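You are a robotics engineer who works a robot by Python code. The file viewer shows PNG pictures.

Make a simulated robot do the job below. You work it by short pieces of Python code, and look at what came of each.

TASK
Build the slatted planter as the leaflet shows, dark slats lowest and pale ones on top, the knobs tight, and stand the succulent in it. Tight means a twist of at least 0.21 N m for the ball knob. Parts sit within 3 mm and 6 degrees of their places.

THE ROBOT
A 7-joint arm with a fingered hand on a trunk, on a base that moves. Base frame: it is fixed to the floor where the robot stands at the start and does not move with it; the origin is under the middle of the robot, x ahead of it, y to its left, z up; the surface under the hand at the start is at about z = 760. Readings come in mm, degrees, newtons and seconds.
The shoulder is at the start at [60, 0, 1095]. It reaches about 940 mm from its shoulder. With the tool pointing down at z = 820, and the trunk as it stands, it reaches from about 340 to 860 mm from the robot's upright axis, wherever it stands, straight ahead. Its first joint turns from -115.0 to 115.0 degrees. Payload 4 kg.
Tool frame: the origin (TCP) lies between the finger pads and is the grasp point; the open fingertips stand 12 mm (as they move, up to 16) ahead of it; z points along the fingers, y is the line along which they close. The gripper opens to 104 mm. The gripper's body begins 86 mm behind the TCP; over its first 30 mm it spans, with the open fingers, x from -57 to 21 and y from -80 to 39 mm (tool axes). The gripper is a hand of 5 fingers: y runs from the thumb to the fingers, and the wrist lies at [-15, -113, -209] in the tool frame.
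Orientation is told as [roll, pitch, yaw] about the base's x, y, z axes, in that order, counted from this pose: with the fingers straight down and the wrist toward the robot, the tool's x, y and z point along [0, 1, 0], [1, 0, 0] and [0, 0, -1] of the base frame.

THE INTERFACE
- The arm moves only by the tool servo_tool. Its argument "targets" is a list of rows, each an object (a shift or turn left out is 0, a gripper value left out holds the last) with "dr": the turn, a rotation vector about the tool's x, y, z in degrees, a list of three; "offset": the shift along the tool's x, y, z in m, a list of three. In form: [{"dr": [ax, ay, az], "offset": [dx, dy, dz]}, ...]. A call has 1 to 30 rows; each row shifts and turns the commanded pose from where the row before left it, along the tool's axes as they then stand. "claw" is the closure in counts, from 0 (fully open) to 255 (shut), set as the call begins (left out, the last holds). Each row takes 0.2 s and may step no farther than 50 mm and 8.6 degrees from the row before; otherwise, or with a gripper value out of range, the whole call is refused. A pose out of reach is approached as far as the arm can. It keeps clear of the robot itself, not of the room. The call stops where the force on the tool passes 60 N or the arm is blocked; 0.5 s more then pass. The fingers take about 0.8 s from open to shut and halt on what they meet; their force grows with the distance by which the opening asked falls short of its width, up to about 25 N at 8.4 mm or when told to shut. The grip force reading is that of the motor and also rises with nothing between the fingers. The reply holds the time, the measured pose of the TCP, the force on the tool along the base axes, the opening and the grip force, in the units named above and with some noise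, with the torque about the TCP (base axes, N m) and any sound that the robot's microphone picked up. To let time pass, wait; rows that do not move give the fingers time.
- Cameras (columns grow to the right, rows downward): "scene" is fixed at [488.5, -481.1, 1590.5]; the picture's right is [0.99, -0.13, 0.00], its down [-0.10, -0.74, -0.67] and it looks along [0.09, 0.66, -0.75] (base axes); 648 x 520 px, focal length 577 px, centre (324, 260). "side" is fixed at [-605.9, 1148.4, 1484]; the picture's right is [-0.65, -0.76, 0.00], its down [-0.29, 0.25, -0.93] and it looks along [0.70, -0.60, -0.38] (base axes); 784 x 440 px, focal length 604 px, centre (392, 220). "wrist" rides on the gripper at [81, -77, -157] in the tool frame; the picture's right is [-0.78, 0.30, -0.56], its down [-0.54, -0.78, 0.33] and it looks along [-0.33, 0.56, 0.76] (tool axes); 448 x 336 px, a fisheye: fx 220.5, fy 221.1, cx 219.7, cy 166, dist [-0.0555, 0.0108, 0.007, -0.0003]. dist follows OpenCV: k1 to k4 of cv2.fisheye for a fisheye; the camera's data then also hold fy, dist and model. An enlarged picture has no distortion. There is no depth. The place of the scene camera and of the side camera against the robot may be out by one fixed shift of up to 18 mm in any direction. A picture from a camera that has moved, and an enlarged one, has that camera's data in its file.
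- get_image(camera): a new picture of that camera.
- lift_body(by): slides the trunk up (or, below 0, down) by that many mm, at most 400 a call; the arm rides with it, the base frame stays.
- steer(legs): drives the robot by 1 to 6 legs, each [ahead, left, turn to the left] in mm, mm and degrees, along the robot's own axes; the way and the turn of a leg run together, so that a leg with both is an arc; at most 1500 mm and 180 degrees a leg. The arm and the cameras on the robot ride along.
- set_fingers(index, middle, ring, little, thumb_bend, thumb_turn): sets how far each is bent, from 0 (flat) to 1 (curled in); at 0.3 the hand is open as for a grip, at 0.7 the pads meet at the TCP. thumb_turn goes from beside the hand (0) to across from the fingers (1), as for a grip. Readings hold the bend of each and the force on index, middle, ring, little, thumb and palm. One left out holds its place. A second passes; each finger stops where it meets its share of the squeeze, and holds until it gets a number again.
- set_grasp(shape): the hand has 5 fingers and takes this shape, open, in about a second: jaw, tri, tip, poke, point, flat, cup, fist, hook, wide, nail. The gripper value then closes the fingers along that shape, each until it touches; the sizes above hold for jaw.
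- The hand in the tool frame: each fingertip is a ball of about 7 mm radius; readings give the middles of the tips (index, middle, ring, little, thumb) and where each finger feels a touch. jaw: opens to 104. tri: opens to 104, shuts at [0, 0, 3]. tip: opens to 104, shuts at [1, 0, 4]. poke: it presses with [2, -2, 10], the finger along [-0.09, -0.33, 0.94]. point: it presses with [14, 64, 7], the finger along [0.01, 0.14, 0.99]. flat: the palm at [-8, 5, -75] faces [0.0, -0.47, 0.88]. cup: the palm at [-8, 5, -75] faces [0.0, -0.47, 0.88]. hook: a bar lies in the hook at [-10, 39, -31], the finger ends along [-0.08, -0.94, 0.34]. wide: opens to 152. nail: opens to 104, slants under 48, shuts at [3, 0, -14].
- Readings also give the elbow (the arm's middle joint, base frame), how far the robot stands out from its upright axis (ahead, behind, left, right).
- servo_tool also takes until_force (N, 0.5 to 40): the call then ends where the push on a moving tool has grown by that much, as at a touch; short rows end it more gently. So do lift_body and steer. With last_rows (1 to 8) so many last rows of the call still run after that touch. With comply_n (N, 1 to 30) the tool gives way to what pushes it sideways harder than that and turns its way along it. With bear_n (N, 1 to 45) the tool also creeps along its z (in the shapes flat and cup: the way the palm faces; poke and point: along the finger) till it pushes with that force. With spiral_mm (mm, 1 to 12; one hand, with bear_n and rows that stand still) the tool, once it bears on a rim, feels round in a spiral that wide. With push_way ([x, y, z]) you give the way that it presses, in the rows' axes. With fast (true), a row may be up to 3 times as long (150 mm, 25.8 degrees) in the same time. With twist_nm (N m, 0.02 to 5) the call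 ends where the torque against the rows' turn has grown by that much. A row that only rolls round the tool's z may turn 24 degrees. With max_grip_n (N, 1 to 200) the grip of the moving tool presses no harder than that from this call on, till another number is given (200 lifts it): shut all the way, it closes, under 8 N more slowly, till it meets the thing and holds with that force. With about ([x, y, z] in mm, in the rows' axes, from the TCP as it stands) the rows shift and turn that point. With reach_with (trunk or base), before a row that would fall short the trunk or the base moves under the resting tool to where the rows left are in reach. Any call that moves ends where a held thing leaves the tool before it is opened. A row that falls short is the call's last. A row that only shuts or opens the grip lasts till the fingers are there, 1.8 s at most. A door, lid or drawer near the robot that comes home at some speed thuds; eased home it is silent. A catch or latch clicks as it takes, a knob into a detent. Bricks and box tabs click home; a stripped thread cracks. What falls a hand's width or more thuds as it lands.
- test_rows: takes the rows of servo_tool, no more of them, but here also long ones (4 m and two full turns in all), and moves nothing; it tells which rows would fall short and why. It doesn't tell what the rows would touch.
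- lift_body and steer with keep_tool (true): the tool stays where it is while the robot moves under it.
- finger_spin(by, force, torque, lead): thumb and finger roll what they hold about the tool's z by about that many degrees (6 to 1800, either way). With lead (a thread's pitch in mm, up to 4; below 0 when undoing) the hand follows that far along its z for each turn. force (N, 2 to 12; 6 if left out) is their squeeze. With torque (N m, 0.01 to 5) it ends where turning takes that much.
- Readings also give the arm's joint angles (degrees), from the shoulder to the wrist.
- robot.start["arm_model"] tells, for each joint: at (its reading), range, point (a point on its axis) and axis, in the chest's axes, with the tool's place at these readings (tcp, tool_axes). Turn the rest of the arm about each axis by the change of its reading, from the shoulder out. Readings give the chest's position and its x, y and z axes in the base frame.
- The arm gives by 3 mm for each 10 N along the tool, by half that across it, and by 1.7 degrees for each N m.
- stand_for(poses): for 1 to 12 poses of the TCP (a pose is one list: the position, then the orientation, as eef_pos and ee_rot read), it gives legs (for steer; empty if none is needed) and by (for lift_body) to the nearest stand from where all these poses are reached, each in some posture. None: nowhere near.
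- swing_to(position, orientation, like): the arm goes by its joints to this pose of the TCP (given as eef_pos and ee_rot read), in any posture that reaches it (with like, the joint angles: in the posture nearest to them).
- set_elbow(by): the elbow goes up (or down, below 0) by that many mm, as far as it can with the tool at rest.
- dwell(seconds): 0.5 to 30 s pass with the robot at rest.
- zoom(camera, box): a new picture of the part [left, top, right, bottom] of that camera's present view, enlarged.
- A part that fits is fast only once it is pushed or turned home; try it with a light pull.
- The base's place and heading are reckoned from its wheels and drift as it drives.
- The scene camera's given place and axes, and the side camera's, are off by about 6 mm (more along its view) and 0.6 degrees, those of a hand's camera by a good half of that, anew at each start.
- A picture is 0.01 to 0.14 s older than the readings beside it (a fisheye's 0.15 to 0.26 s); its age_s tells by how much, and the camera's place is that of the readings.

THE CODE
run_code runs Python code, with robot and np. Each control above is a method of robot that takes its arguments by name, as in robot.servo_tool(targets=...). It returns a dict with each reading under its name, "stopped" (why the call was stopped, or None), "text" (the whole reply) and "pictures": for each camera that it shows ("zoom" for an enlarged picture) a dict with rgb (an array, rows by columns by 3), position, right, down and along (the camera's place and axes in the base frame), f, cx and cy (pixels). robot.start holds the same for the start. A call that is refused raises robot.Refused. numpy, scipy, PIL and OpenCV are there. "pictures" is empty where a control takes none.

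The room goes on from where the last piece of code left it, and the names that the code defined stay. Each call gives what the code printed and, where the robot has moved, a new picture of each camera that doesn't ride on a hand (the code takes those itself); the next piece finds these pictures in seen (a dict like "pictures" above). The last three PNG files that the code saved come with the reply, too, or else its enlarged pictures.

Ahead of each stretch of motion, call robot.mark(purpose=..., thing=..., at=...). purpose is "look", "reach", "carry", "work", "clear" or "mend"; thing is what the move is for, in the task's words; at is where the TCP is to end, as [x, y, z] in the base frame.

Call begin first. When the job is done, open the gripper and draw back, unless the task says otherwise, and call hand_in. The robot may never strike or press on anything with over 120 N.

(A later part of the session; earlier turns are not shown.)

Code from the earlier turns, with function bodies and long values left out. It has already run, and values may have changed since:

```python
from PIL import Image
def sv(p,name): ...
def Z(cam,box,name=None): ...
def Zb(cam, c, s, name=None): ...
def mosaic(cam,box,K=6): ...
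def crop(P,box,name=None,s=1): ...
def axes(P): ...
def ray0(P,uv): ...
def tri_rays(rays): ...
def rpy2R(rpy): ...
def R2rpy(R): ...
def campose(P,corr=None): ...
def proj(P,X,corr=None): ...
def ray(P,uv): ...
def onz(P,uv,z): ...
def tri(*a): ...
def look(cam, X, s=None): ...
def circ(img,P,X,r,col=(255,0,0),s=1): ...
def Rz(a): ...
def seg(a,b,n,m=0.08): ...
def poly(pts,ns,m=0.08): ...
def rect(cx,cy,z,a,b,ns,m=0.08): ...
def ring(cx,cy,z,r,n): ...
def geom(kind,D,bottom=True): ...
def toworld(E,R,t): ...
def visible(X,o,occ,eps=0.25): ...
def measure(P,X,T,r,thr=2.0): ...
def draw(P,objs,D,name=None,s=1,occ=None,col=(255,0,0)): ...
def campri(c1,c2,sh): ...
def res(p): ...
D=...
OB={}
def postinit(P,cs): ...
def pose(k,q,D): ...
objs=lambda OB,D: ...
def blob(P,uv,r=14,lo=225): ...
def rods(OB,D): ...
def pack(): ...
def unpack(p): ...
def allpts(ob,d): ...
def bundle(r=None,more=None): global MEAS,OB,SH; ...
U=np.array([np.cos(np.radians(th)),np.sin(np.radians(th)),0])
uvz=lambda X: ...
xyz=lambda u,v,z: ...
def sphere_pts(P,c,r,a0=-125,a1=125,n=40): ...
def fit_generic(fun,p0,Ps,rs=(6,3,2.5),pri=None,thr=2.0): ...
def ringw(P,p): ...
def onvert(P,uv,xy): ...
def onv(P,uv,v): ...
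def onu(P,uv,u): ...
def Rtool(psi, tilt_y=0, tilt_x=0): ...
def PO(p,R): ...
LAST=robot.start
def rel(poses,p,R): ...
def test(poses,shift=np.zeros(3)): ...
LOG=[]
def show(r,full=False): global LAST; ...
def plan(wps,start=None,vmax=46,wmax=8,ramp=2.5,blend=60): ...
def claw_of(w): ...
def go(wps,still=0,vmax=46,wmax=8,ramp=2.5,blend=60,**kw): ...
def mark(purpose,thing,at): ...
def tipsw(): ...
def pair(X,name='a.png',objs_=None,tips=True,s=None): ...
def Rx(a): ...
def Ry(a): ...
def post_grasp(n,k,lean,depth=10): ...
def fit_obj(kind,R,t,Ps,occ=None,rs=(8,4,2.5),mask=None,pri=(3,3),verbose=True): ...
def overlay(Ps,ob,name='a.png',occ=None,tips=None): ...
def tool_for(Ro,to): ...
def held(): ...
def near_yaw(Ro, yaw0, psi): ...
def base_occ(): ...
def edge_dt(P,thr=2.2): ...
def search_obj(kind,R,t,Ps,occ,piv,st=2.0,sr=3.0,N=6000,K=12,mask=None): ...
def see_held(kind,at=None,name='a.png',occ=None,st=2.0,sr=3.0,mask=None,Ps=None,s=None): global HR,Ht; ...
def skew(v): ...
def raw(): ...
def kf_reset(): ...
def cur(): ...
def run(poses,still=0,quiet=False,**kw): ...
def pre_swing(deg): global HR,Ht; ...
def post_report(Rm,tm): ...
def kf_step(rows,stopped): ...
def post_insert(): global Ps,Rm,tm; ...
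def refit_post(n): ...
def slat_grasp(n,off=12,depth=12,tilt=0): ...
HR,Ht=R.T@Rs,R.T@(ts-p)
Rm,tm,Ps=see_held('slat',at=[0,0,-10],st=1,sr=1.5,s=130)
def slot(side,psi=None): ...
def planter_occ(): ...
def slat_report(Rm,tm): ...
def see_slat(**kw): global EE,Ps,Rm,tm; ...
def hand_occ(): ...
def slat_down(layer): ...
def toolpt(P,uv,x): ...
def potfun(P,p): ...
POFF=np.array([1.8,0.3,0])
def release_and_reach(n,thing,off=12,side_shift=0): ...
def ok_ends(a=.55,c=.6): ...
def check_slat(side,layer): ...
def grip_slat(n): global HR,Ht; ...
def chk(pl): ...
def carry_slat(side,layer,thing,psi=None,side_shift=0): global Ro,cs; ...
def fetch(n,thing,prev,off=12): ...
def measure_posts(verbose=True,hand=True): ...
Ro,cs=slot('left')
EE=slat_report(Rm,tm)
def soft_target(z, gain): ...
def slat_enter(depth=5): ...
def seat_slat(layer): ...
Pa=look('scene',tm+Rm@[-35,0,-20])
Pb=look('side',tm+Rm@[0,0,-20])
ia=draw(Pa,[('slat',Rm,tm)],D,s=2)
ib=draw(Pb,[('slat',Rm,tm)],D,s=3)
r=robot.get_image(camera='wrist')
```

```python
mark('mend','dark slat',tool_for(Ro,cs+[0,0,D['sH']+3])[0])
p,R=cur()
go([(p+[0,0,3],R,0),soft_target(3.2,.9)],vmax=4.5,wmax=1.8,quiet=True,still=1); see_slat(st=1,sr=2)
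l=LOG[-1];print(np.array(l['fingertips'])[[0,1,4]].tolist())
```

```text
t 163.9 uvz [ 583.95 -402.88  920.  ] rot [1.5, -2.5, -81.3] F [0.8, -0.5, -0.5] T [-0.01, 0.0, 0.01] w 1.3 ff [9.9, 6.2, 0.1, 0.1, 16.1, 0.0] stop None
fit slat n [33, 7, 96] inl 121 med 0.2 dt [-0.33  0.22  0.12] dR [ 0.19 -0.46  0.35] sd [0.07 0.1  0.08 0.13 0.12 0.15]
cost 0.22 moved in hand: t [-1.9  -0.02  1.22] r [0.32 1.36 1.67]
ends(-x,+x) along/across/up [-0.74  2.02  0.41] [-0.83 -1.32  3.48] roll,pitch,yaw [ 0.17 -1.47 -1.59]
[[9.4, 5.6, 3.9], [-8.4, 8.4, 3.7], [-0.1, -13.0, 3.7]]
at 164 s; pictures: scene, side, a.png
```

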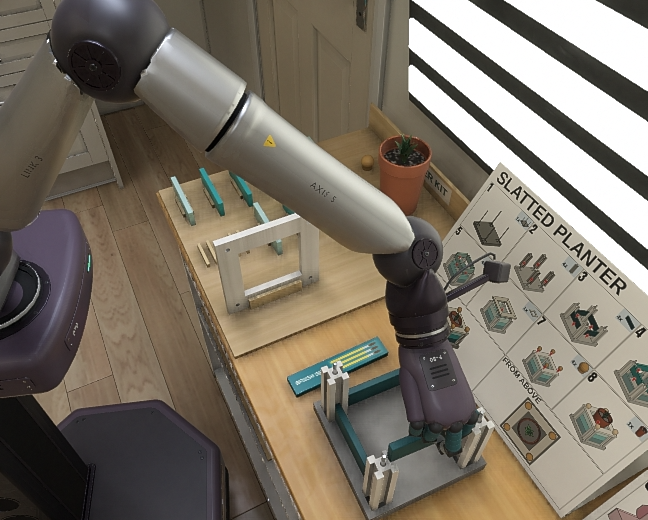

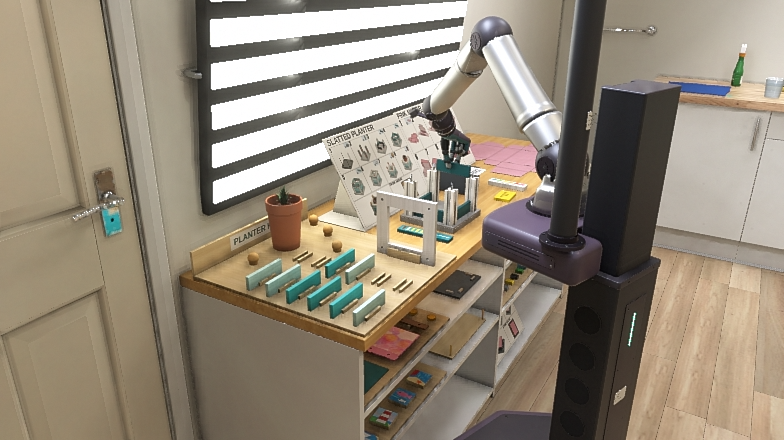

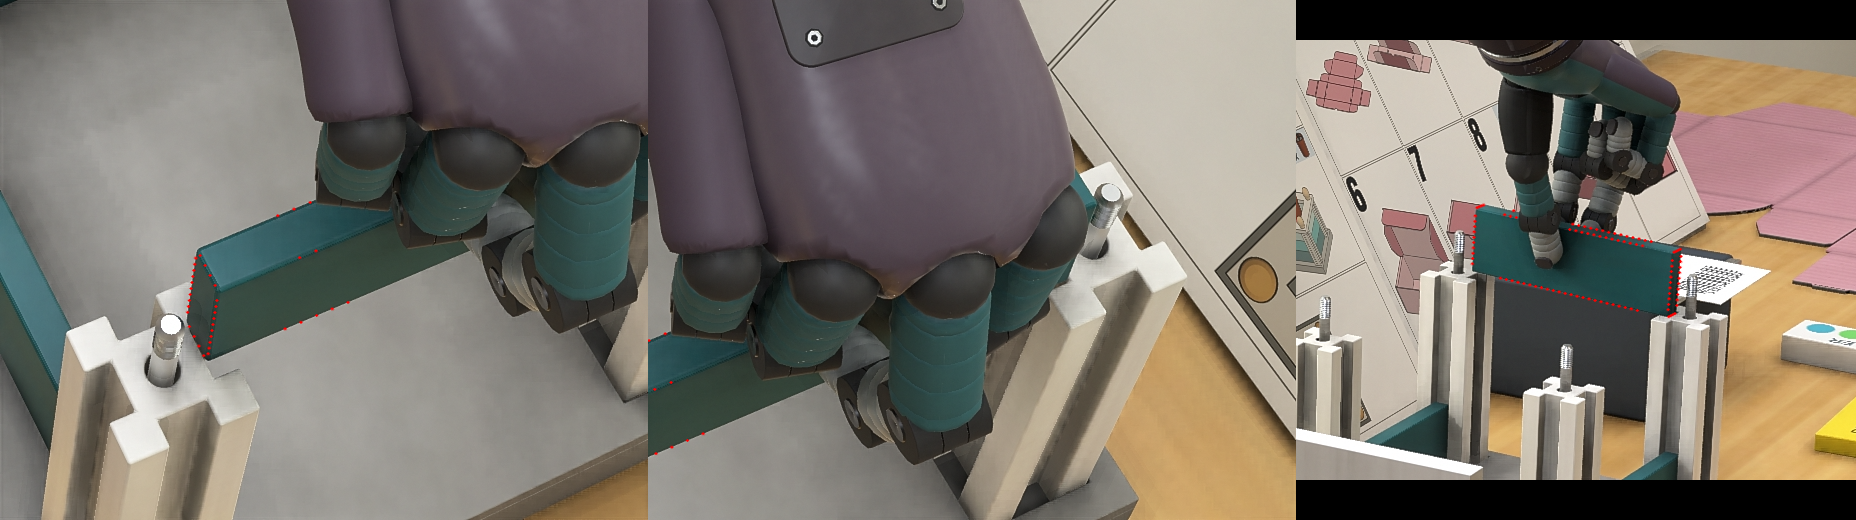

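```python
go([soft_target(3.5,.8)],vmax=4.5,wmax=1.3,quiet=True,still=2,max_grip_n=200); see_slat(st=1,sr=2)
l=LOG[-1];print(np.array(l['fingertips'])[[0,1,4]].tolist(),l['grasp_force'])
```

```text
t 165.4 uvz [ 586.72 -404.98  922.3 ] rot [0.0, -2.6, -79.7] F [0.2, 0.0, 0.4] T [0.03, 0.0, 0.02] w 1.2 ff [15.8, 9.6, 0.0, 0.1, 25.4, 0.1] stop None
fit slat n [31, 7, 95] inl 113 med 0.27 dt [-0.74 -0.22  0.03] dR [0.55 0.02 0.25] sd [0.07 0.12 0.08 0.19 0.12 0.14]
cost 0.42 moved in hand: t [ 2.75 -0.64 -0.71] r [-0.16 -0.12  9.09]
ends(-x,+x) along/across/up [3.61 9.8  3.78] [ 2.1  -9.15  4.55] roll,pitch,yaw [-0.21 -0.35 -9.08]
[[8.3, 6.9, 3.7], [-9.1, 5.4, 4.1], [1.5, -11.7, 3.3]] 25.0
at 165 s; pictures: scene, side, a.png
```

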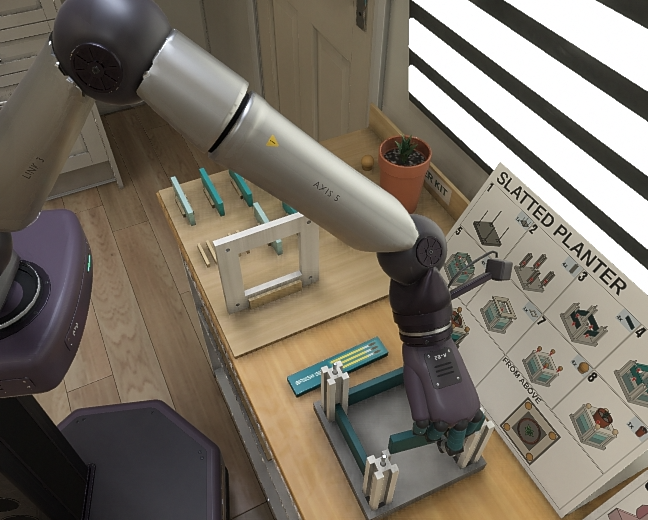

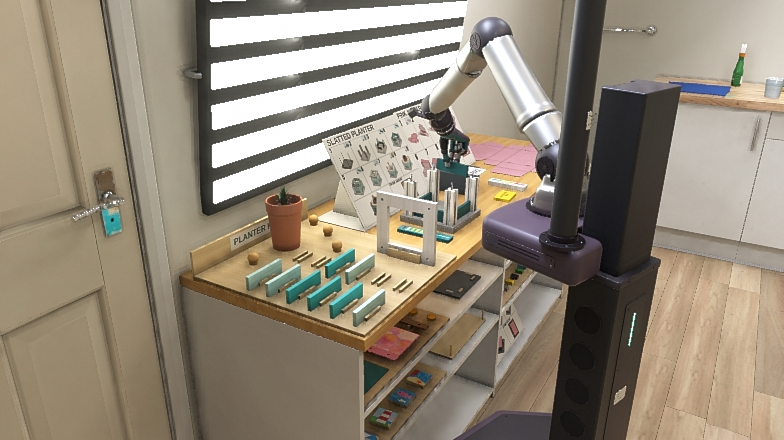

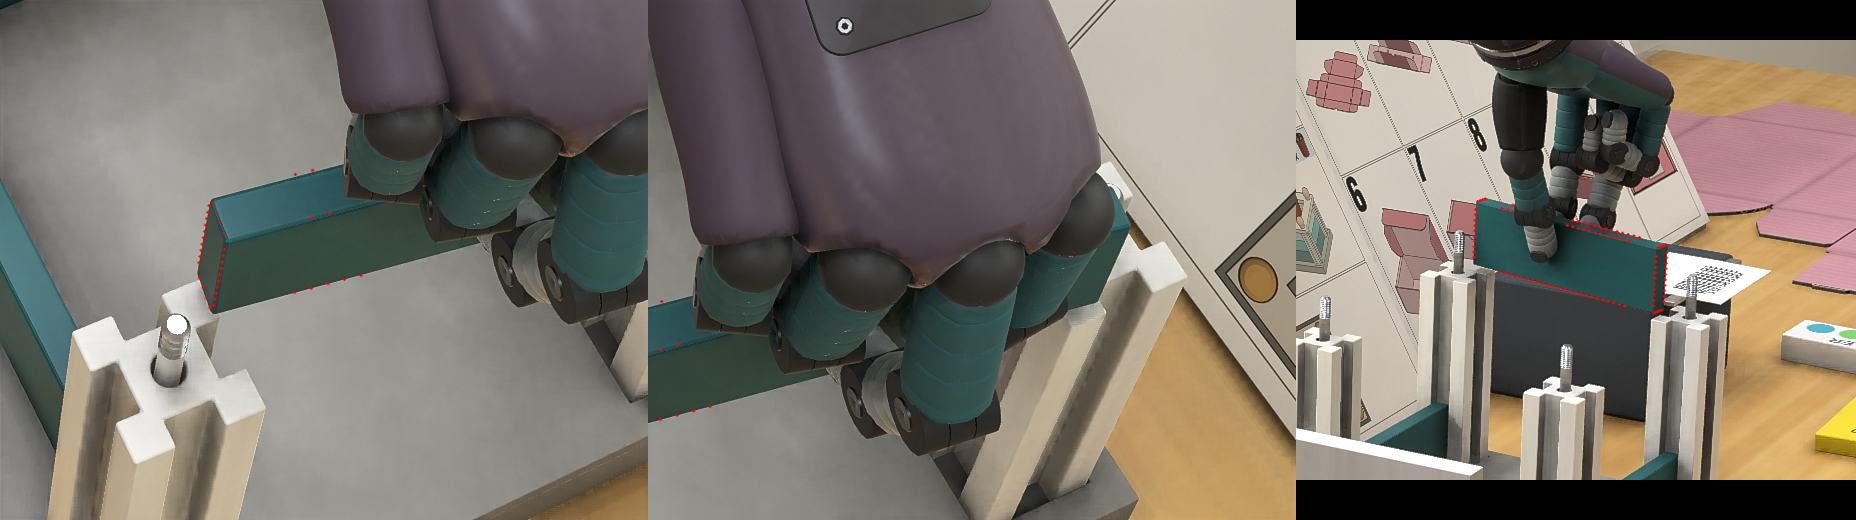

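```python
see_slat(st=1,sr=1.5)
for i in range(2):
    show(robot.dwell(seconds=0.7)); see_slat(st=1,sr=1.5); print(np.array(LAST['fingertips'])[[0,1,4]].tolist())
```

```text
fit slat n [35, 4, 94] inl 110 med 0.29 dt [-0.23  0.03 -0.02] dR [-0.12 -0.11 -0.05] sd [0.08 0.14 0.07 0.22 0.11 0.14]
cost 0.22 moved in hand: t [-0.17 -0.23 -0.  ] r [-0.32  0.16 -0.01]
ends(-x,+x) along/across/up [3.54 9.82 3.58] [ 2.04 -9.09  4.73] roll,pitch,yaw [-0.53 -0.51 -9.07]
t 166.1 uvz [ 586.72 -404.98  922.3 ] rot [0.0, -2.6, -79.7] F [-0.1, -0.4, 0.4] T [-0.04, 0.0, -0.01] w 1.2 ff [15.5, 10.7, 0.0, 0.0, 26.2, 0.0] stop None
fit slat n [29, 4, 94] inl 112 med 0.25 dt [-0.11  0.09 -0.09] dR [-0.15 -0.06  0.02] sd [0.08 0.12 0.08 0.19 0.13 0.14]
cost 0.23 moved in hand: t [-0.2   0.44  0.02] r [ 0.22 -0.11 -1.34]
ends(-x,+x) along/across/up [3.   8.18 3.79] [ 1.9  -7.98  4.54] roll,pitch,yaw [-0.3  -0.34 -7.74]
[[7.7, 5.7, 4.4], [-9.1, 5.4, 4.1], [1.5, -11.7, 3.3]]
t 166.8 uvz [ 586.72 -404.98  922.3 ] rot [0.0, -2.6, -79.7] F [-0.8, 0.3, -0.4] T [-0.01, -0.01, 0.0] w 1.5 ff [14.5, 11.6, 0.1, 0.0, 26.1, 0.0] stop None
fit slat n [32, 4, 95] inl 114 med 0.2 dt [-0.38  0.3  -0.03] dR [-0.1  -0.27  0.43] sd [0.09 0.11 0.07 0.15 0.12 0.15]
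cost 0.19 moved in hand: t [-0.93  1.23  0.16] r [ 1.42  0.76 -3.81]
ends(-x,+x) along/across/up [1.96 3.93 3.13] [ 1.67 -4.25  5.03] roll,pitch,yaw [ 1.12 -0.95 -3.9 ]
[[7.7, 5.7, 4.4], [-10.3, 6.3, 4.0], [0.3, -12.2, 2.8]]
at 167 s; pictures: scene, side, a.png
```

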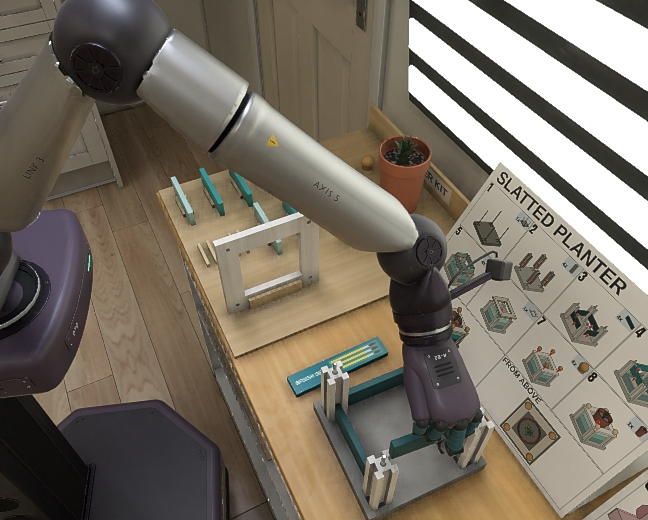

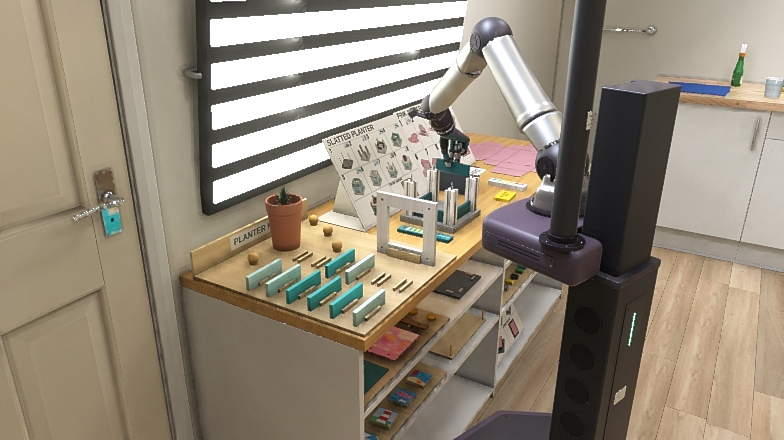

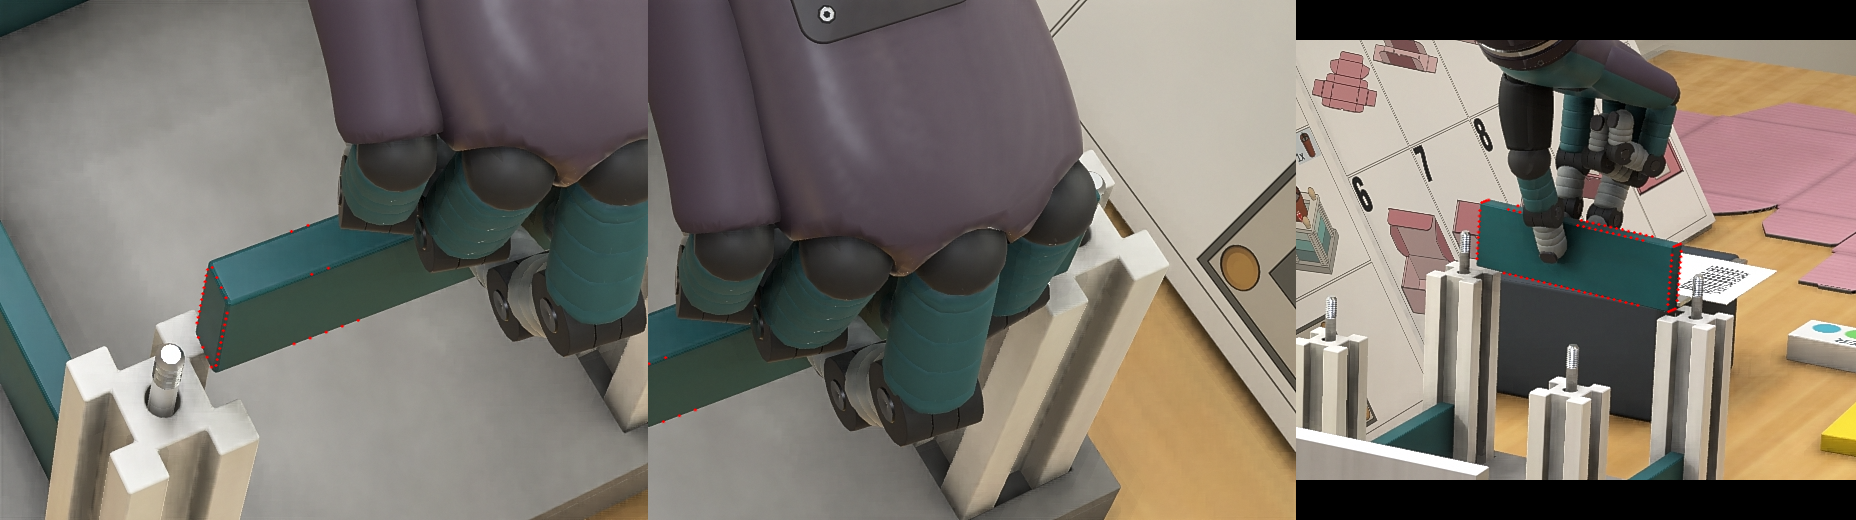

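```python
for t in(1.5,.7,.7):
    show(robot.dwell(seconds=t)); see_slat(st=1,sr=2.5); print(np.array(LAST['fingertips'])[[0,1,4]].tolist())
```

```text
t 168.3 uvz [ 586.72 -404.98  922.3 ] rot [0.0, -2.6, -79.7] F [-0.5, 0.0, 0.3] T [-0.02, -0.02, 0.0] w 0.8 ff [13.0, 12.4, 0.0, 0.0, 25.4, 0.1] stop None
fit slat n [33, 8, 92] inl 119 med 0.17 dt [-0.26  0.01 -0.03] dR [ 0.4  -0.18  0.23] sd [0.08 0.1  0.07 0.12 0.11 0.15]
cost 0.21 moved in hand: t [-0.31  0.56  0.23] r [ 0.54  0.67 -2.6 ]
ends(-x,+x) along/across/up [1.81 0.99 2.36] [ 1.74 -1.7   5.44] roll,pitch,yaw [ 1.65 -1.49 -1.26]
[[8.6, 5.5, 4.3], [-10.3, 6.3, 4.0], [0.3, -12.2, 2.8]]
t 169.0 uvz [ 586.72 -404.98  922.3 ] rot [0.0, -2.6, -79.7] F [-0.4, -0.3, -0.5] T [0.03, 0.01, 0.03] w 0.8 ff [12.9, 12.6, 0.0, 0.0, 25.4, 0.1] stop None
fit slat n [35, 9, 95] inl 122 med 0.18 dt [-0.2   0.12 -0.  ] dR [ 0.03 -0.16  0.26] sd [0.08 0.1  0.07 0.11 0.11 0.15]
cost 0.17 moved in hand: t [-0.73 -0.06 -0.13] r [ 0.18 -0.54 -0.2 ]
ends(-x,+x) along/across/up [0.74 1.1  3.05] [ 0.7  -1.24  5.  ] roll,pitch,yaw [ 1.88 -0.95 -1.1 ]
[[8.6, 5.5, 4.3], [-11.1, 6.7, 4.1], [-0.8, -12.5, 3.3]]
t 169.7 uvz [ 586.72 -404.98  922.3 ] rot [0.0, -2.6, -79.7] F [0.5, -0.6, -0.3] T [-0.02, 0.02, 0.0] w 0.8 ff [12.1, 13.5, 0.0, 0.1, 25.4, 0.0] stop None
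fit slat n [32, 8, 97] inl 124 med 0.16 dt [-0.29  0.19  0.09] dR [ 0.13 -0.07  0.41] sd [0.09 0.1  0.07 0.12 0.11 0.16]
cost 0.16 moved in hand: t [0.22 0.37 0.09] r [ 0.1   0.43 -2.28]
ends(-x,+x) along/across/up [ 1.07 -1.63  2.65] [1.02 0.84 5.26] roll,pitch,yaw [ 1.98 -1.23  1.2 ]
[[8.8, 5.3, 4.7], [-10.0, 7.5, 3.1], [-0.8, -12.5, 3.3]]
at 170 s; pictures: scene, side, a.png
```

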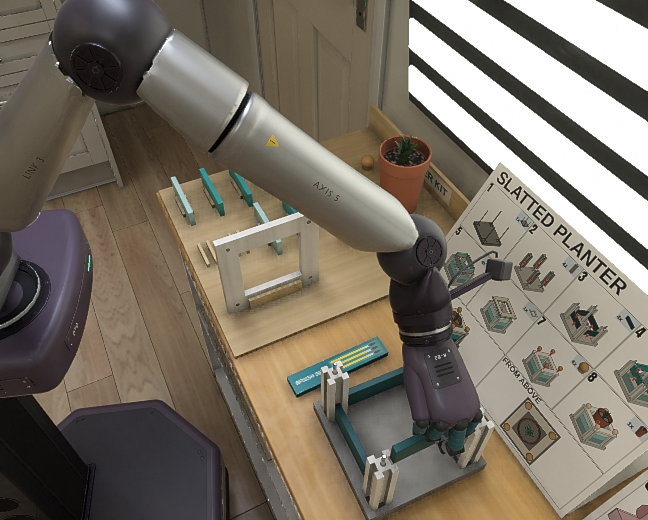

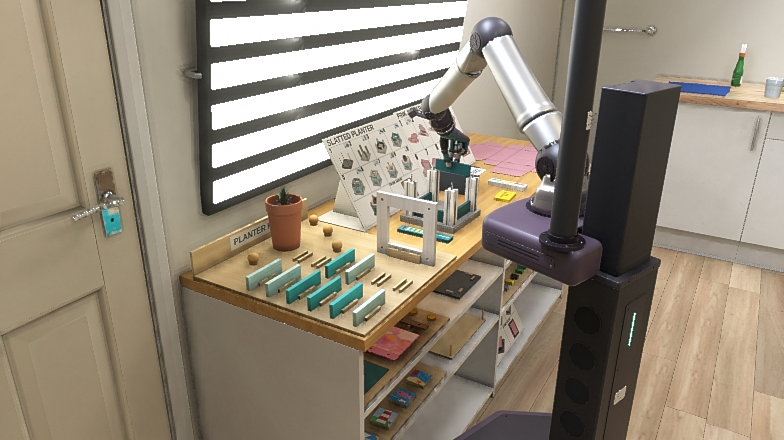

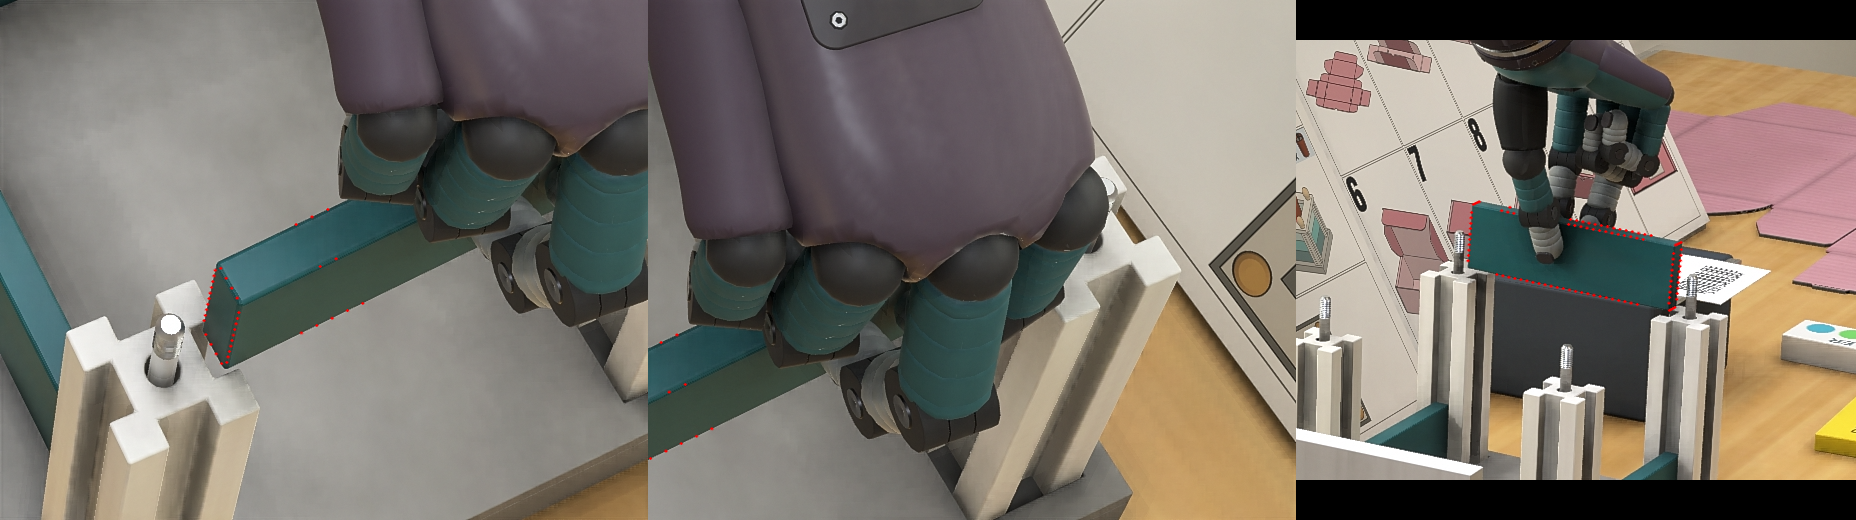

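```python
mark('carry','dark slat',tool_for(Ro,np.r_[cs[:2],819.7])[0])
r=run([soft_target(k,.85) for k in(1.8,0,-2.5,-5)],until_force=2,quiet=True); see_slat(st=1,sr=2.5)
```

```text
t 171.1 uvz [ 584.54 -404.24  912.9 ] rot [-1.1, -4.8, -80.7] F [1.0, 1.0, -0.6] T [0.02, 0.02, 0.01] w 0.8 ff [12.0, 13.3, 0.0, 0.0, 25.5, 0.0] stop None
fit slat n [32, 10, 89] inl 116 med 0.18 dt [-0.16  0.13  0.06] dR [-0.06  0.13  0.25] sd [0.08 0.1  0.09 0.12 0.12 0.16]
cost 0.21 moved in hand: t [-0.41  1.52  0.1 ] r [ 0.23 -0.52 -0.42]
ends(-x,+x) along/across/up [-0.75 -1.72 -4.41] [-0.76 -0.95 -5.5 ] roll,pitch,yaw [0.3  0.52 0.36]
at 171 s; pictures: scene, side, a.png
```

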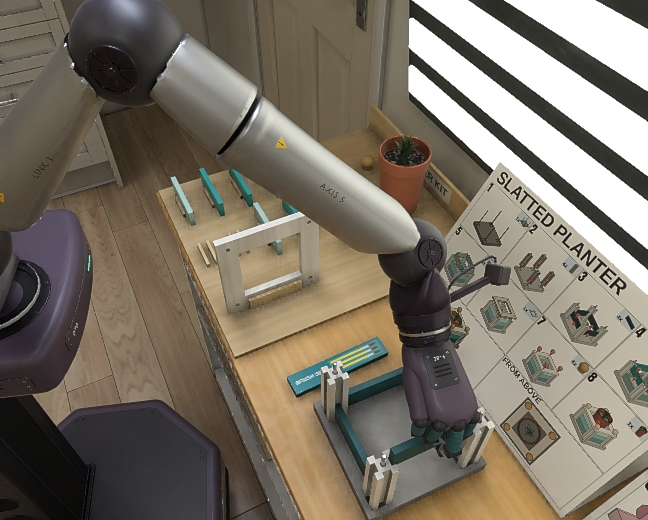

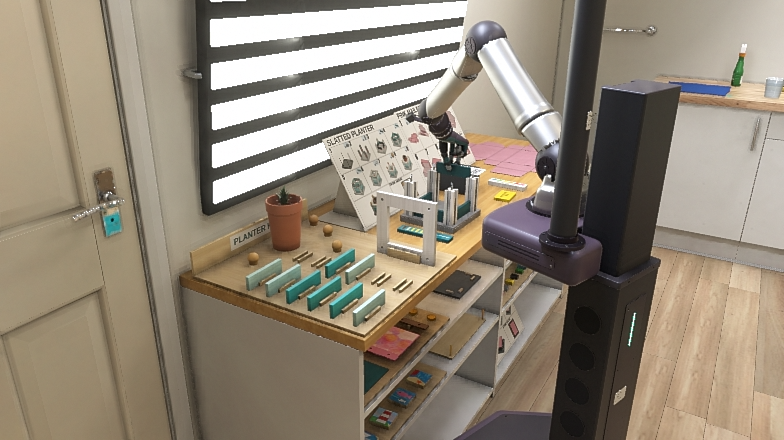

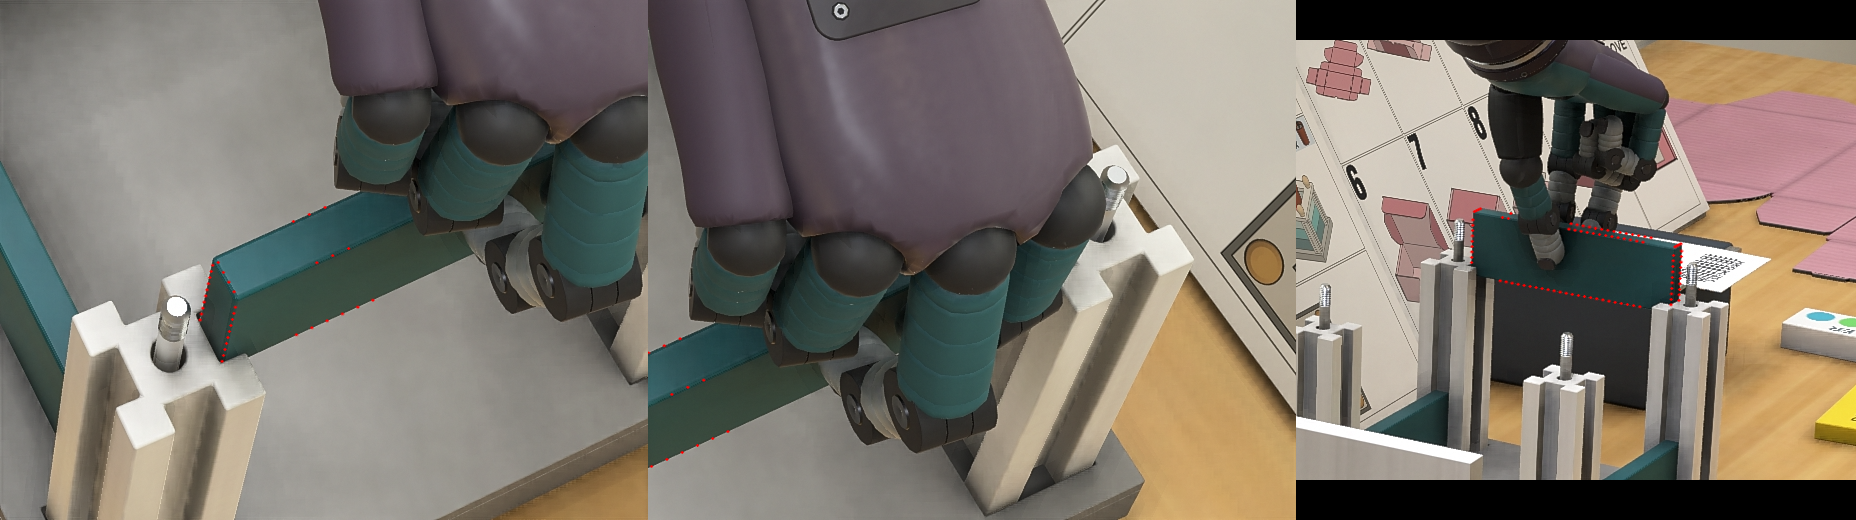

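```python
slat_down(0)
GRIP=[8]
def grip_slat(n):
    global HR,Ht
    if np.linalg.norm(LAST['wrist_force'])>3 or max(LAST['finger forces'])>1.5 or LAST['stopped']: print('CONTACT before grip'); return False
    run([],still=1,claw=255,max_grip_n=GRIP[0]); f=np.array(LAST['fingertips']); print(f[[0,1,4]].tolist())
    Rs,ts=pose('slat',OB[n][1],D); p,R=cur(); t=R.T@(ts-p)
    HR=Rx(.8)@Rz(-1)@np.diag([1,-1,-1.]); Ht=np.array([t[0]+.3,(f[:2,1].mean()+f[4,1])/2,t[2]-.3])
    return 16<f[:2,1].mean()-f[4,1]<25 and min(np.array(LAST['finger forces'])[[0,1,4]])>1
def fetch(n,thing,prev,off=12):
    global POFF
    POFF=U*np.interp(uvz(np.r_[OB[n][1][:2],0])[0],[480,700],[-.3,1.5])
    wp=release_and_reach(n,thing,off); pl=plan(wp,ramp=3); assert chk(pl); run(pl)
    check_slat(*prev); measure_posts()
    return grip_slat(n)
if fetch('t3','mid-green slat',('right',0)): carry_slat('far',1,'mid-green slat')
```

```text
t 173.0 uvz [ 585.78 -400.01  813.5 ] rot [-0.5, -5.2, -80.8] F [0.5, -1.8, -0.5] T [-0.02, 0.03, 0.02] w 0.7 ff [12.3, 12.9, 0.0, 0.1, 23.5, 0.0] stop None
   n 7 err [0. 0. 0.] [0. 0. 0.] raw [-1.22  0.84 -2.53] J [1.4, 59.3, -13.7, 81.0, -49.8, 38.6, 112.7] chest z 1095.8
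t 174.3 uvz [ 584.25 -400.76  809.4 ] rot [-0.5, -5.2, -80.8] F [-0.2, -2.0, 0.3] T [0.01, -0.04, 0.0] w 0.3 ff [12.4, 13.4, 0.0, 0.1, 24.0, 0.0] stop stopped in row 4: the force on the tool changed by as much as was asked; the commanded pose now lies on the row's line, as far along as the tool got
   n 5 err [-1.16 -0.17  3.86] [ 0.12 -0.01  0.2 ] raw [-2.42 -0.36  3.87] J [1.3, 59.8, -13.9, 81.0, -49.7, 38.2, 113.1] chest z 1095.7
bottom by reckoning -2.6434508521252837
t 175.7 uvz [ 586.15 -400.46  809.3 ] rot [-0.5, -5.2, -80.8] F [0.1, -0.4, -0.3] T [0.0, -0.01, -0.01] w 28.6 ff [0.0, 0.0, 0.0, 0.1, 0.0, 0.0] stop None
t 181.2 uvz [634.19 154.69 800.7 ] rot [-0.1, -0.1, 18.6] F [0.0, 0.8, 0.2] T [0.06, -0.02, -0.02] w 28.6 ff [0.0, 0.1, 0.0, 0.1, 0.2, 0.0] stop None
   n 22 err [ 0.69 -0.15  2.58] [ 0.02 -0.05 -0.13] raw [ 0.73 -0.35  3.51] J [-32.9, 49.2, 9.2, 106.0, -121.8, 20.8, 135.7] chest z 1096.2
right 0 off [-0.62  1.07  0.18] rot [-0.07 -0.1   0.37]
A [0.13 0.59 0.16] n247 e0.35 | B [ 0.4   0.64 -0.11] n243 e0.22 | C [ 0.1   0.06 -1.8 ] n246 e0.28 | D [-0.64  0.33  0.23] n252 e0.35
t 182.7 uvz [634.13 154.82 800.7 ] rot [-0.1, -0.1, 18.6] F [0.8, 0.3, 0.1] T [-0.03, 0.0, 0.03] w 4.4 ff [3.2, 5.3, 0.0, 0.0, 8.1, 0.0] stop None
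[[9.1, 9.3, 4.2], [-9.5, 7.5, 3.4], [0.1, -11.5, 3.0]]
room: frame 30.1 rods 6.6
t 187.8 uvz [ 652.11 -319.    929.5 ] rot [-0.1, -0.8, 15.6] F [-0.7, 0.2, 0.6] T [0.0, 0.0, -0.03] w 4.5 ff [4.4, 4.0, 0.1, 0.0, 8.5, 0.0] stop None
   n 18 err [ 0.35  0.36 -0.4 ] [-0.02 -0.    0.05] raw [ 0.41  0.57 -0.8 ] J [50.5, 52.7, 49.1, 86.4, -33.3, 23.8, -14.6] chest z 1094.7
fit slat n [47, 17, 76] inl 138 med 0.25 dt [-0.02 -0.12  0.01] dR [-0.05 -0.09 -0.12] sd [0.08 0.07 0.09 0.14 0.11 0.09]
cost 0.2 moved in hand: t [0.78 0.13 0.83] r [-1.83  1.53  2.26]
ends(-x,+x) along/across/up [2.01 0.49 6.19] [ 1.88 -4.03  9.42] roll,pitch,yaw [-1.85 -1.51 -2.19]
at 188 s; pictures: scene, side, a.png
```

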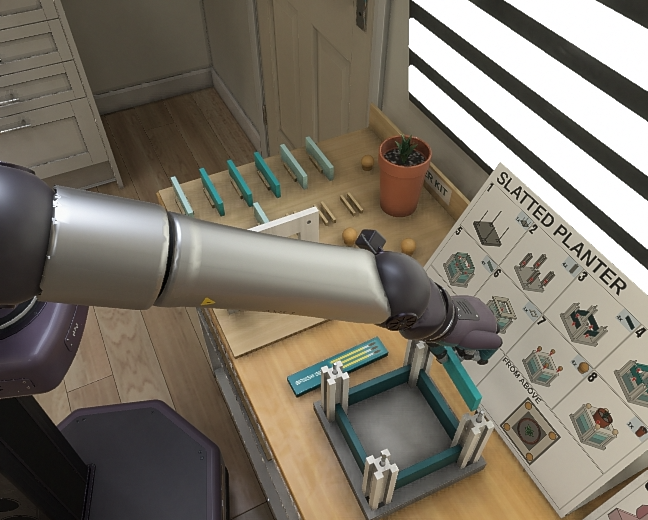

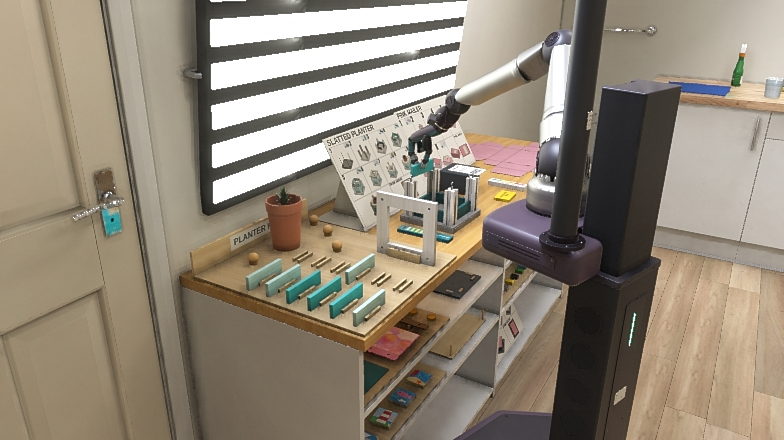

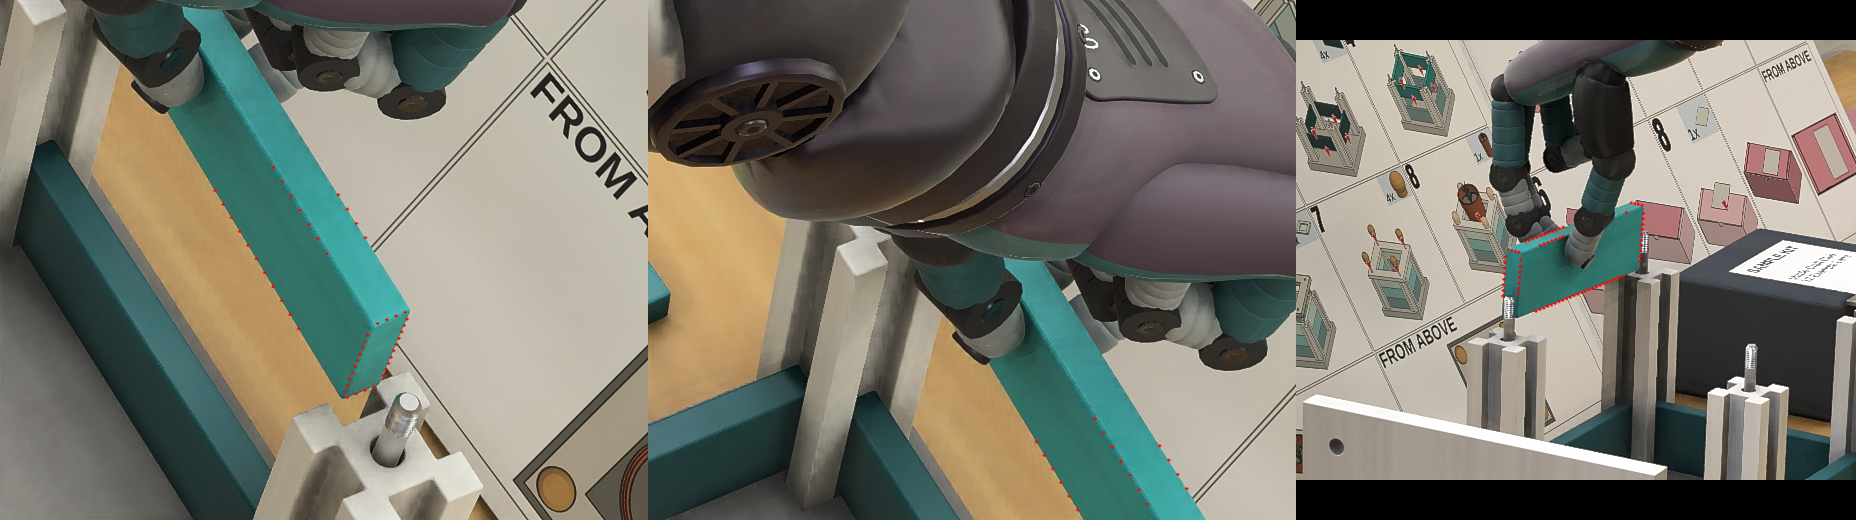

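```python
print(seat_slat(1))
```

```text
t 189.2 uvz [ 652.52 -318.72  924.3 ] rot [-1.5, 1.1, 17.6] F [0.4, 0.5, -0.3] T [-0.01, 0.04, -0.01] w 4.6 ff [4.0, 4.2, 0.0, 0.0, 8.2, 0.0] stop None
fit slat n [53, 22, 75] inl 142 med 0.28 dt [ 0.08  0.09 -0.12] dR [-0.05  0.11 -0.07] sd [0.09 0.07 0.11 0.13 0.11 0.11]
cost 0.17 moved in hand: t [0.45 0.67 0.53] r [ 0.62 -0.18  0.45]
ends(-x,+x) along/across/up [ 0.62 -0.05  2.66] [ 0.61 -1.03  2.23] roll,pitch,yaw [ 0.61  0.2  -0.47]
t 190.6 uvz [ 651.4  -320.77  918.2 ] rot [-1.2, 0.5, 18.2] F [0.5, 0.4, -0.3] T [0.01, 0.03, 0.0] w 4.6 ff [4.1, 4.2, 0.0, 0.1, 8.2, 0.0] stop None
fit slat n [44, 22, 71] inl 136 med 0.24 dt [ 0.   -0.24  0.04] dR [-0.03 -0.09 -0.23] sd [0.09 0.08 0.11 0.16 0.11 0.11]
cost 0.22 moved in hand: t [-1.51 -0.25 -0.35] r [ 0.18  0.11 -0.03]
ends(-x,+x) along/across/up [-1.26  0.13 -4.72] [-1.26  0.18 -4.51] roll,pitch,yaw [ 0.18 -0.1   0.03]
t 192.2 uvz [ 651.44 -319.09  853.2 ] rot [-1.2, 0.5, 18.2] F [0.7, 0.5, -0.6] T [0.01, -0.01, -0.01] w 5.2 ff [4.5, 3.9, 0.0, 0.0, 8.5, 0.0] stop None
   n 6 err [0. 0. 0.] [0. 0. 0.] raw [ 1.02  0.43 -0.25] J [47.0, 60.0, 43.4, 85.5, -36.4, 17.8, -17.1] chest z 1094.7
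t 193.6 uvz [ 651.57 -319.66  849.3 ] rot [-1.2, 0.5, 18.2] F [0.5, -0.7, 1.7] T [0.0, -0.04, -0.01] w 5.3 ff [4.5, 4.3, 0.0, 0.1, 9.0, 0.1] stop stopped in row 4: the force on the tool changed by as much as was asked; the commanded pose now lies on the row's line, as far along as the tool got
   n 5 err [ 0.68 -0.03  6.32] [0.07 0.14 0.02] raw [ 1.32 -0.07  6.35] J [46.8, 60.3, 43.1, 85.6, -36.4, 17.3, -17.1] chest z 1094.7
bottom by reckoning -0.19833030896882065
True
at 194 s; pictures: scene, side, a.png
```

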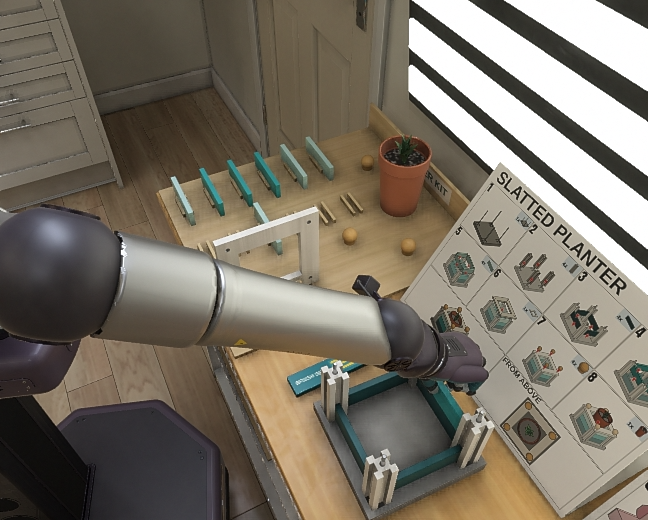

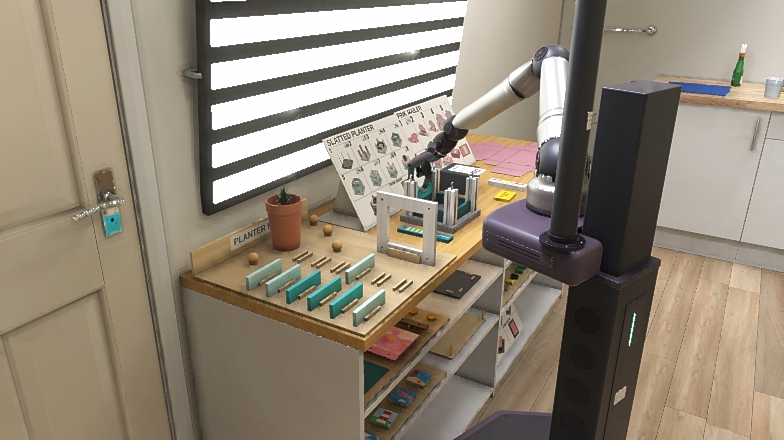

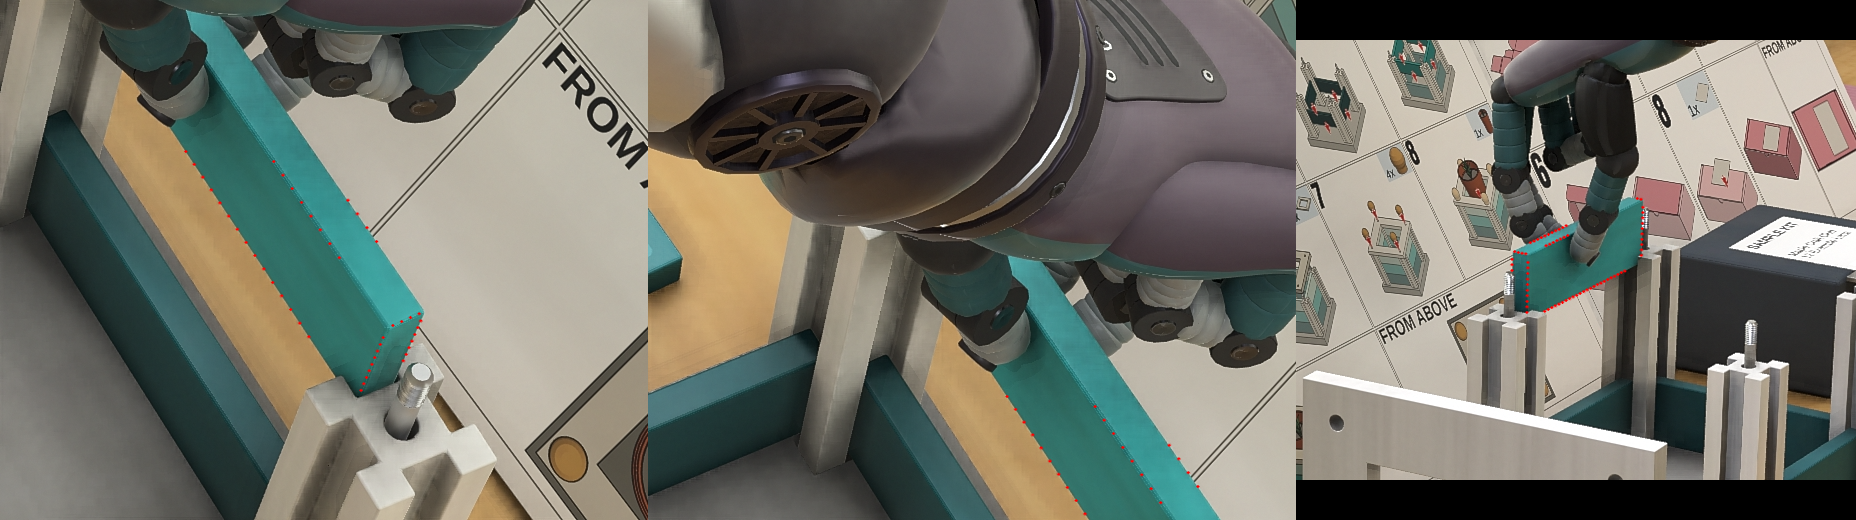

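```python
def grip_slat(n):
    global HR,Ht
    if np.linalg.norm(LAST['wrist_force'])>3 or max(LAST['finger forces'])>1.5 or LAST['stopped']: print('CONTACT before grip'); return False
    run([],still=1,claw=255,max_grip_n=GRIP[0]); f=np.array(LAST['fingertips']); print(f[[0,1,4]].tolist())
    Rs,ts=pose('slat',OB[n][1],D); p,R=cur(); t=R.T@(ts-p)
    HR=np.diag([1,-1,-1.]); Ht=np.array([t[0]+.3,(f[:2,1].mean()+f[4,1])/2,t[2]])
    return 16<f[:2,1].mean()-f[4,1]<25 and min(np.array(LAST['finger forces'])[[0,1,4]])>1
def do_slat(n,thing,prev,side,layer):
    if not fetch(n,thing,prev): return False
    carry_slat(side,layer,thing)
    if np.abs(EE[:,:2]).max()>9 or EE[:,2].min()<1: return False
    return seat_slat(layer)
print(do_slat('s3','mid-green slat',('far',1),'near',1))
```

```text
t 195.2 uvz [ 651.57 -319.66  849.1 ] rot [-1.2, 0.5, 18.2] F [0.1, 0.1, -0.1] T [-0.01, 0.04, 0.0] w 27.5 ff [0.0, 0.1, 0.0, 0.0, 0.1, 0.1] stop None
t 200.7 uvz [636.03 304.01 793.8 ] rot [-0.1, 0.0, 18.6] F [0.4, -0.2, 0.1] T [0.0, -0.02, 0.0] w 27.5 ff [0.0, 0.0, 0.1, 0.1, 0.1, 0.1] stop None
   n 21 err [ 1.85  0.09 -2.53] [-0.09 -0.03 -0.14] raw [ 2.48 -0.11 -3.39] J [-66.5, 56.6, -13.5, 89.6, -64.9, 14.6, 104.0] chest z 1095.3
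far 1 off [0.5  0.36 0.38] rot [-0.03  0.25  0.33]
A [0.14 0.61 0.03] n247 e0.39 | B [ 0.27  0.56 -0.43] n242 e0.28 | C [ 0.11  0.06 -1.86] n243 e0.31 | D [-0.64  0.34  0.13] n252 e0.33
t 202.1 uvz [636.13 303.97 794.  ] rot [-0.1, 0.0, 18.6] F [-0.4, 0.1, 0.1] T [-0.01, 0.0, -0.03] w 5.7 ff [1.2, 1.7, 0.0, 0.0, 2.9, 0.1] stop None
[[9.3, 8.9, 4.2], [-8.8, 8.6, 4.0], [-0.3, -13.0, 3.3]]
room: frame 28.0 rods 6.4
t 207.4 uvz [ 513.29 -313.98  927.2 ] rot [0.1, -0.2, 16.0] F [-0.1, 0.3, -0.2] T [0.01, 0.01, 0.01] w 5.9 ff [3.7, 4.0, 0.0, 0.0, 7.6, 0.1] stop None
   n 20 err [0.97 0.06 1.01] [ 0.03 -0.06 -0.  ] raw [1.65 0.08 1.7 ] J [63.3, 37.0, 41.2, 108.2, 14.8, 17.1, -63.0] chest z 1096.5
fit slat n [43, 10, 57] inl 112 med 0.24 dt [-0.01 -0.01  0.14] dR [-0.3  -0.01  0.  ] sd [0.07 0.07 0.12 0.17 0.12 0.07]
cost 0.15 moved in hand: t [-0.05  3.11 -1.31] r [1.31 0.7  0.76]
ends(-x,+x) along/across/up [ 0.19 -2.47 10.6 ] [ 0.17 -4.08 12.07] roll,pitch,yaw [ 1.25 -0.71 -0.76]
t 208.6 uvz [ 509.28 -312.4   919.  ] rot [-0.2, -1.2, 16.7] F [0.7, -0.5, -0.5] T [-0.01, 0.0, 0.03] w 5.8 ff [3.5, 4.2, 0.1, 0.0, 7.6, 0.0] stop None
fit slat n [44, 7, 64] inl 117 med 0.15 dt [-0.04 -0.11  0.19] dR [-0.04  0.01  0.  ] sd [0.07 0.06 0.11 0.16 0.11 0.07]
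cost 0.15 moved in hand: t [ 1.23 -1.94  0.46] r [-0.17 -0.47  1.42]
ends(-x,+x) along/across/up [0.97 2.83 2.94] [ 0.93 -0.15  2.03] roll,pitch,yaw [-0.19  0.44 -1.42]
t 209.7 uvz [ 510.02 -314.55  919.4 ] rot [-0.2, -1.1, 18.2] F [0.2, 0.2, -0.8] T [0.01, 0.01, -0.01] w 5.9 ff [3.8, 3.3, 0.0, 0.1, 7.1, 0.0] stop None
fit slat n [41, 6, 66] inl 110 med 0.21 dt [ 0.03 -0.05  0.19] dR [-0.32  0.11 -0.05] sd [0.07 0.07 0.12 0.19 0.12 0.08]
cost 0.16 moved in hand: t [-0.58  0.21  1.05] r [ 0.31  0.76 -0.03]
ends(-x,+x) along/across/up [0.17 0.32 1.18] [0.16 0.41 2.74] roll,pitch,yaw [ 0.34 -0.74  0.04]
t 211.5 uvz [ 509.33 -313.79  911.3 ] rot [-0.9, -1.3, 18.3] F [-0.4, -0.6, 0.6] T [-0.03, -0.02, -0.02] w 5.8 ff [3.9, 3.4, 0.0, 0.0, 7.0, 0.0] stop None
fit slat n [33, 7, 58] inl 101 med 0.22 dt [ 0.06  0.14 -0.04] dR [0.02 0.1  0.  ] sd [0.08 0.1  0.12 0.19 0.13 0.1 ]
cost 0.2 moved in hand: t [-0.04 -1.31 -0.05] r [-0.38  0.37 -0.49]
ends(-x,+x) along/across/up [ 0.2   0.67 -5.37] [ 0.19  1.72 -4.59] roll,pitch,yaw [-0.35 -0.38  0.5 ]
t 213.1 uvz [ 509.5  -313.32  850.4 ] rot [-1.2, -1.0, 17.7] F [0.9, -0.2, 0.3] T [0.0, 0.02, -0.03] w 5.8 ff [3.8, 3.4, 0.1, 0.1, 7.0, 0.0] stop None
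   n 6 err [0. 0. 0.] [-0.  0. -0.] raw [-2.21  0.26  2.52] J [63.9, 49.5, 41.0, 109.5, 10.8, 6.2, -69.4] chest z 1096.5
t 214.5 uvz [ 509.71 -313.92  843.9 ] rot [-1.2, -0.9, 17.7] F [0.3, 0.5, 1.3] T [0.02, -0.02, -0.02] w 5.8 ff [3.8, 3.7, 0.0, 0.0, 7.3, 0.1] stop stopped in row 4: the force on the tool changed by as much as was asked; the commanded pose now lies on the row's line, as far along as the tool got
   n 5 err [-0.92 -0.12  6.49] [ 0.05  0.1  -0.03] raw [-1.81 -0.24  6.52] J [63.6, 50.5, 40.7, 109.1, 10.4, 5.7, -69.5] chest z 1096.4
bottom by reckoning -0.021114363959100046
True
at 215 s; pictures: scene, side, a.png
```

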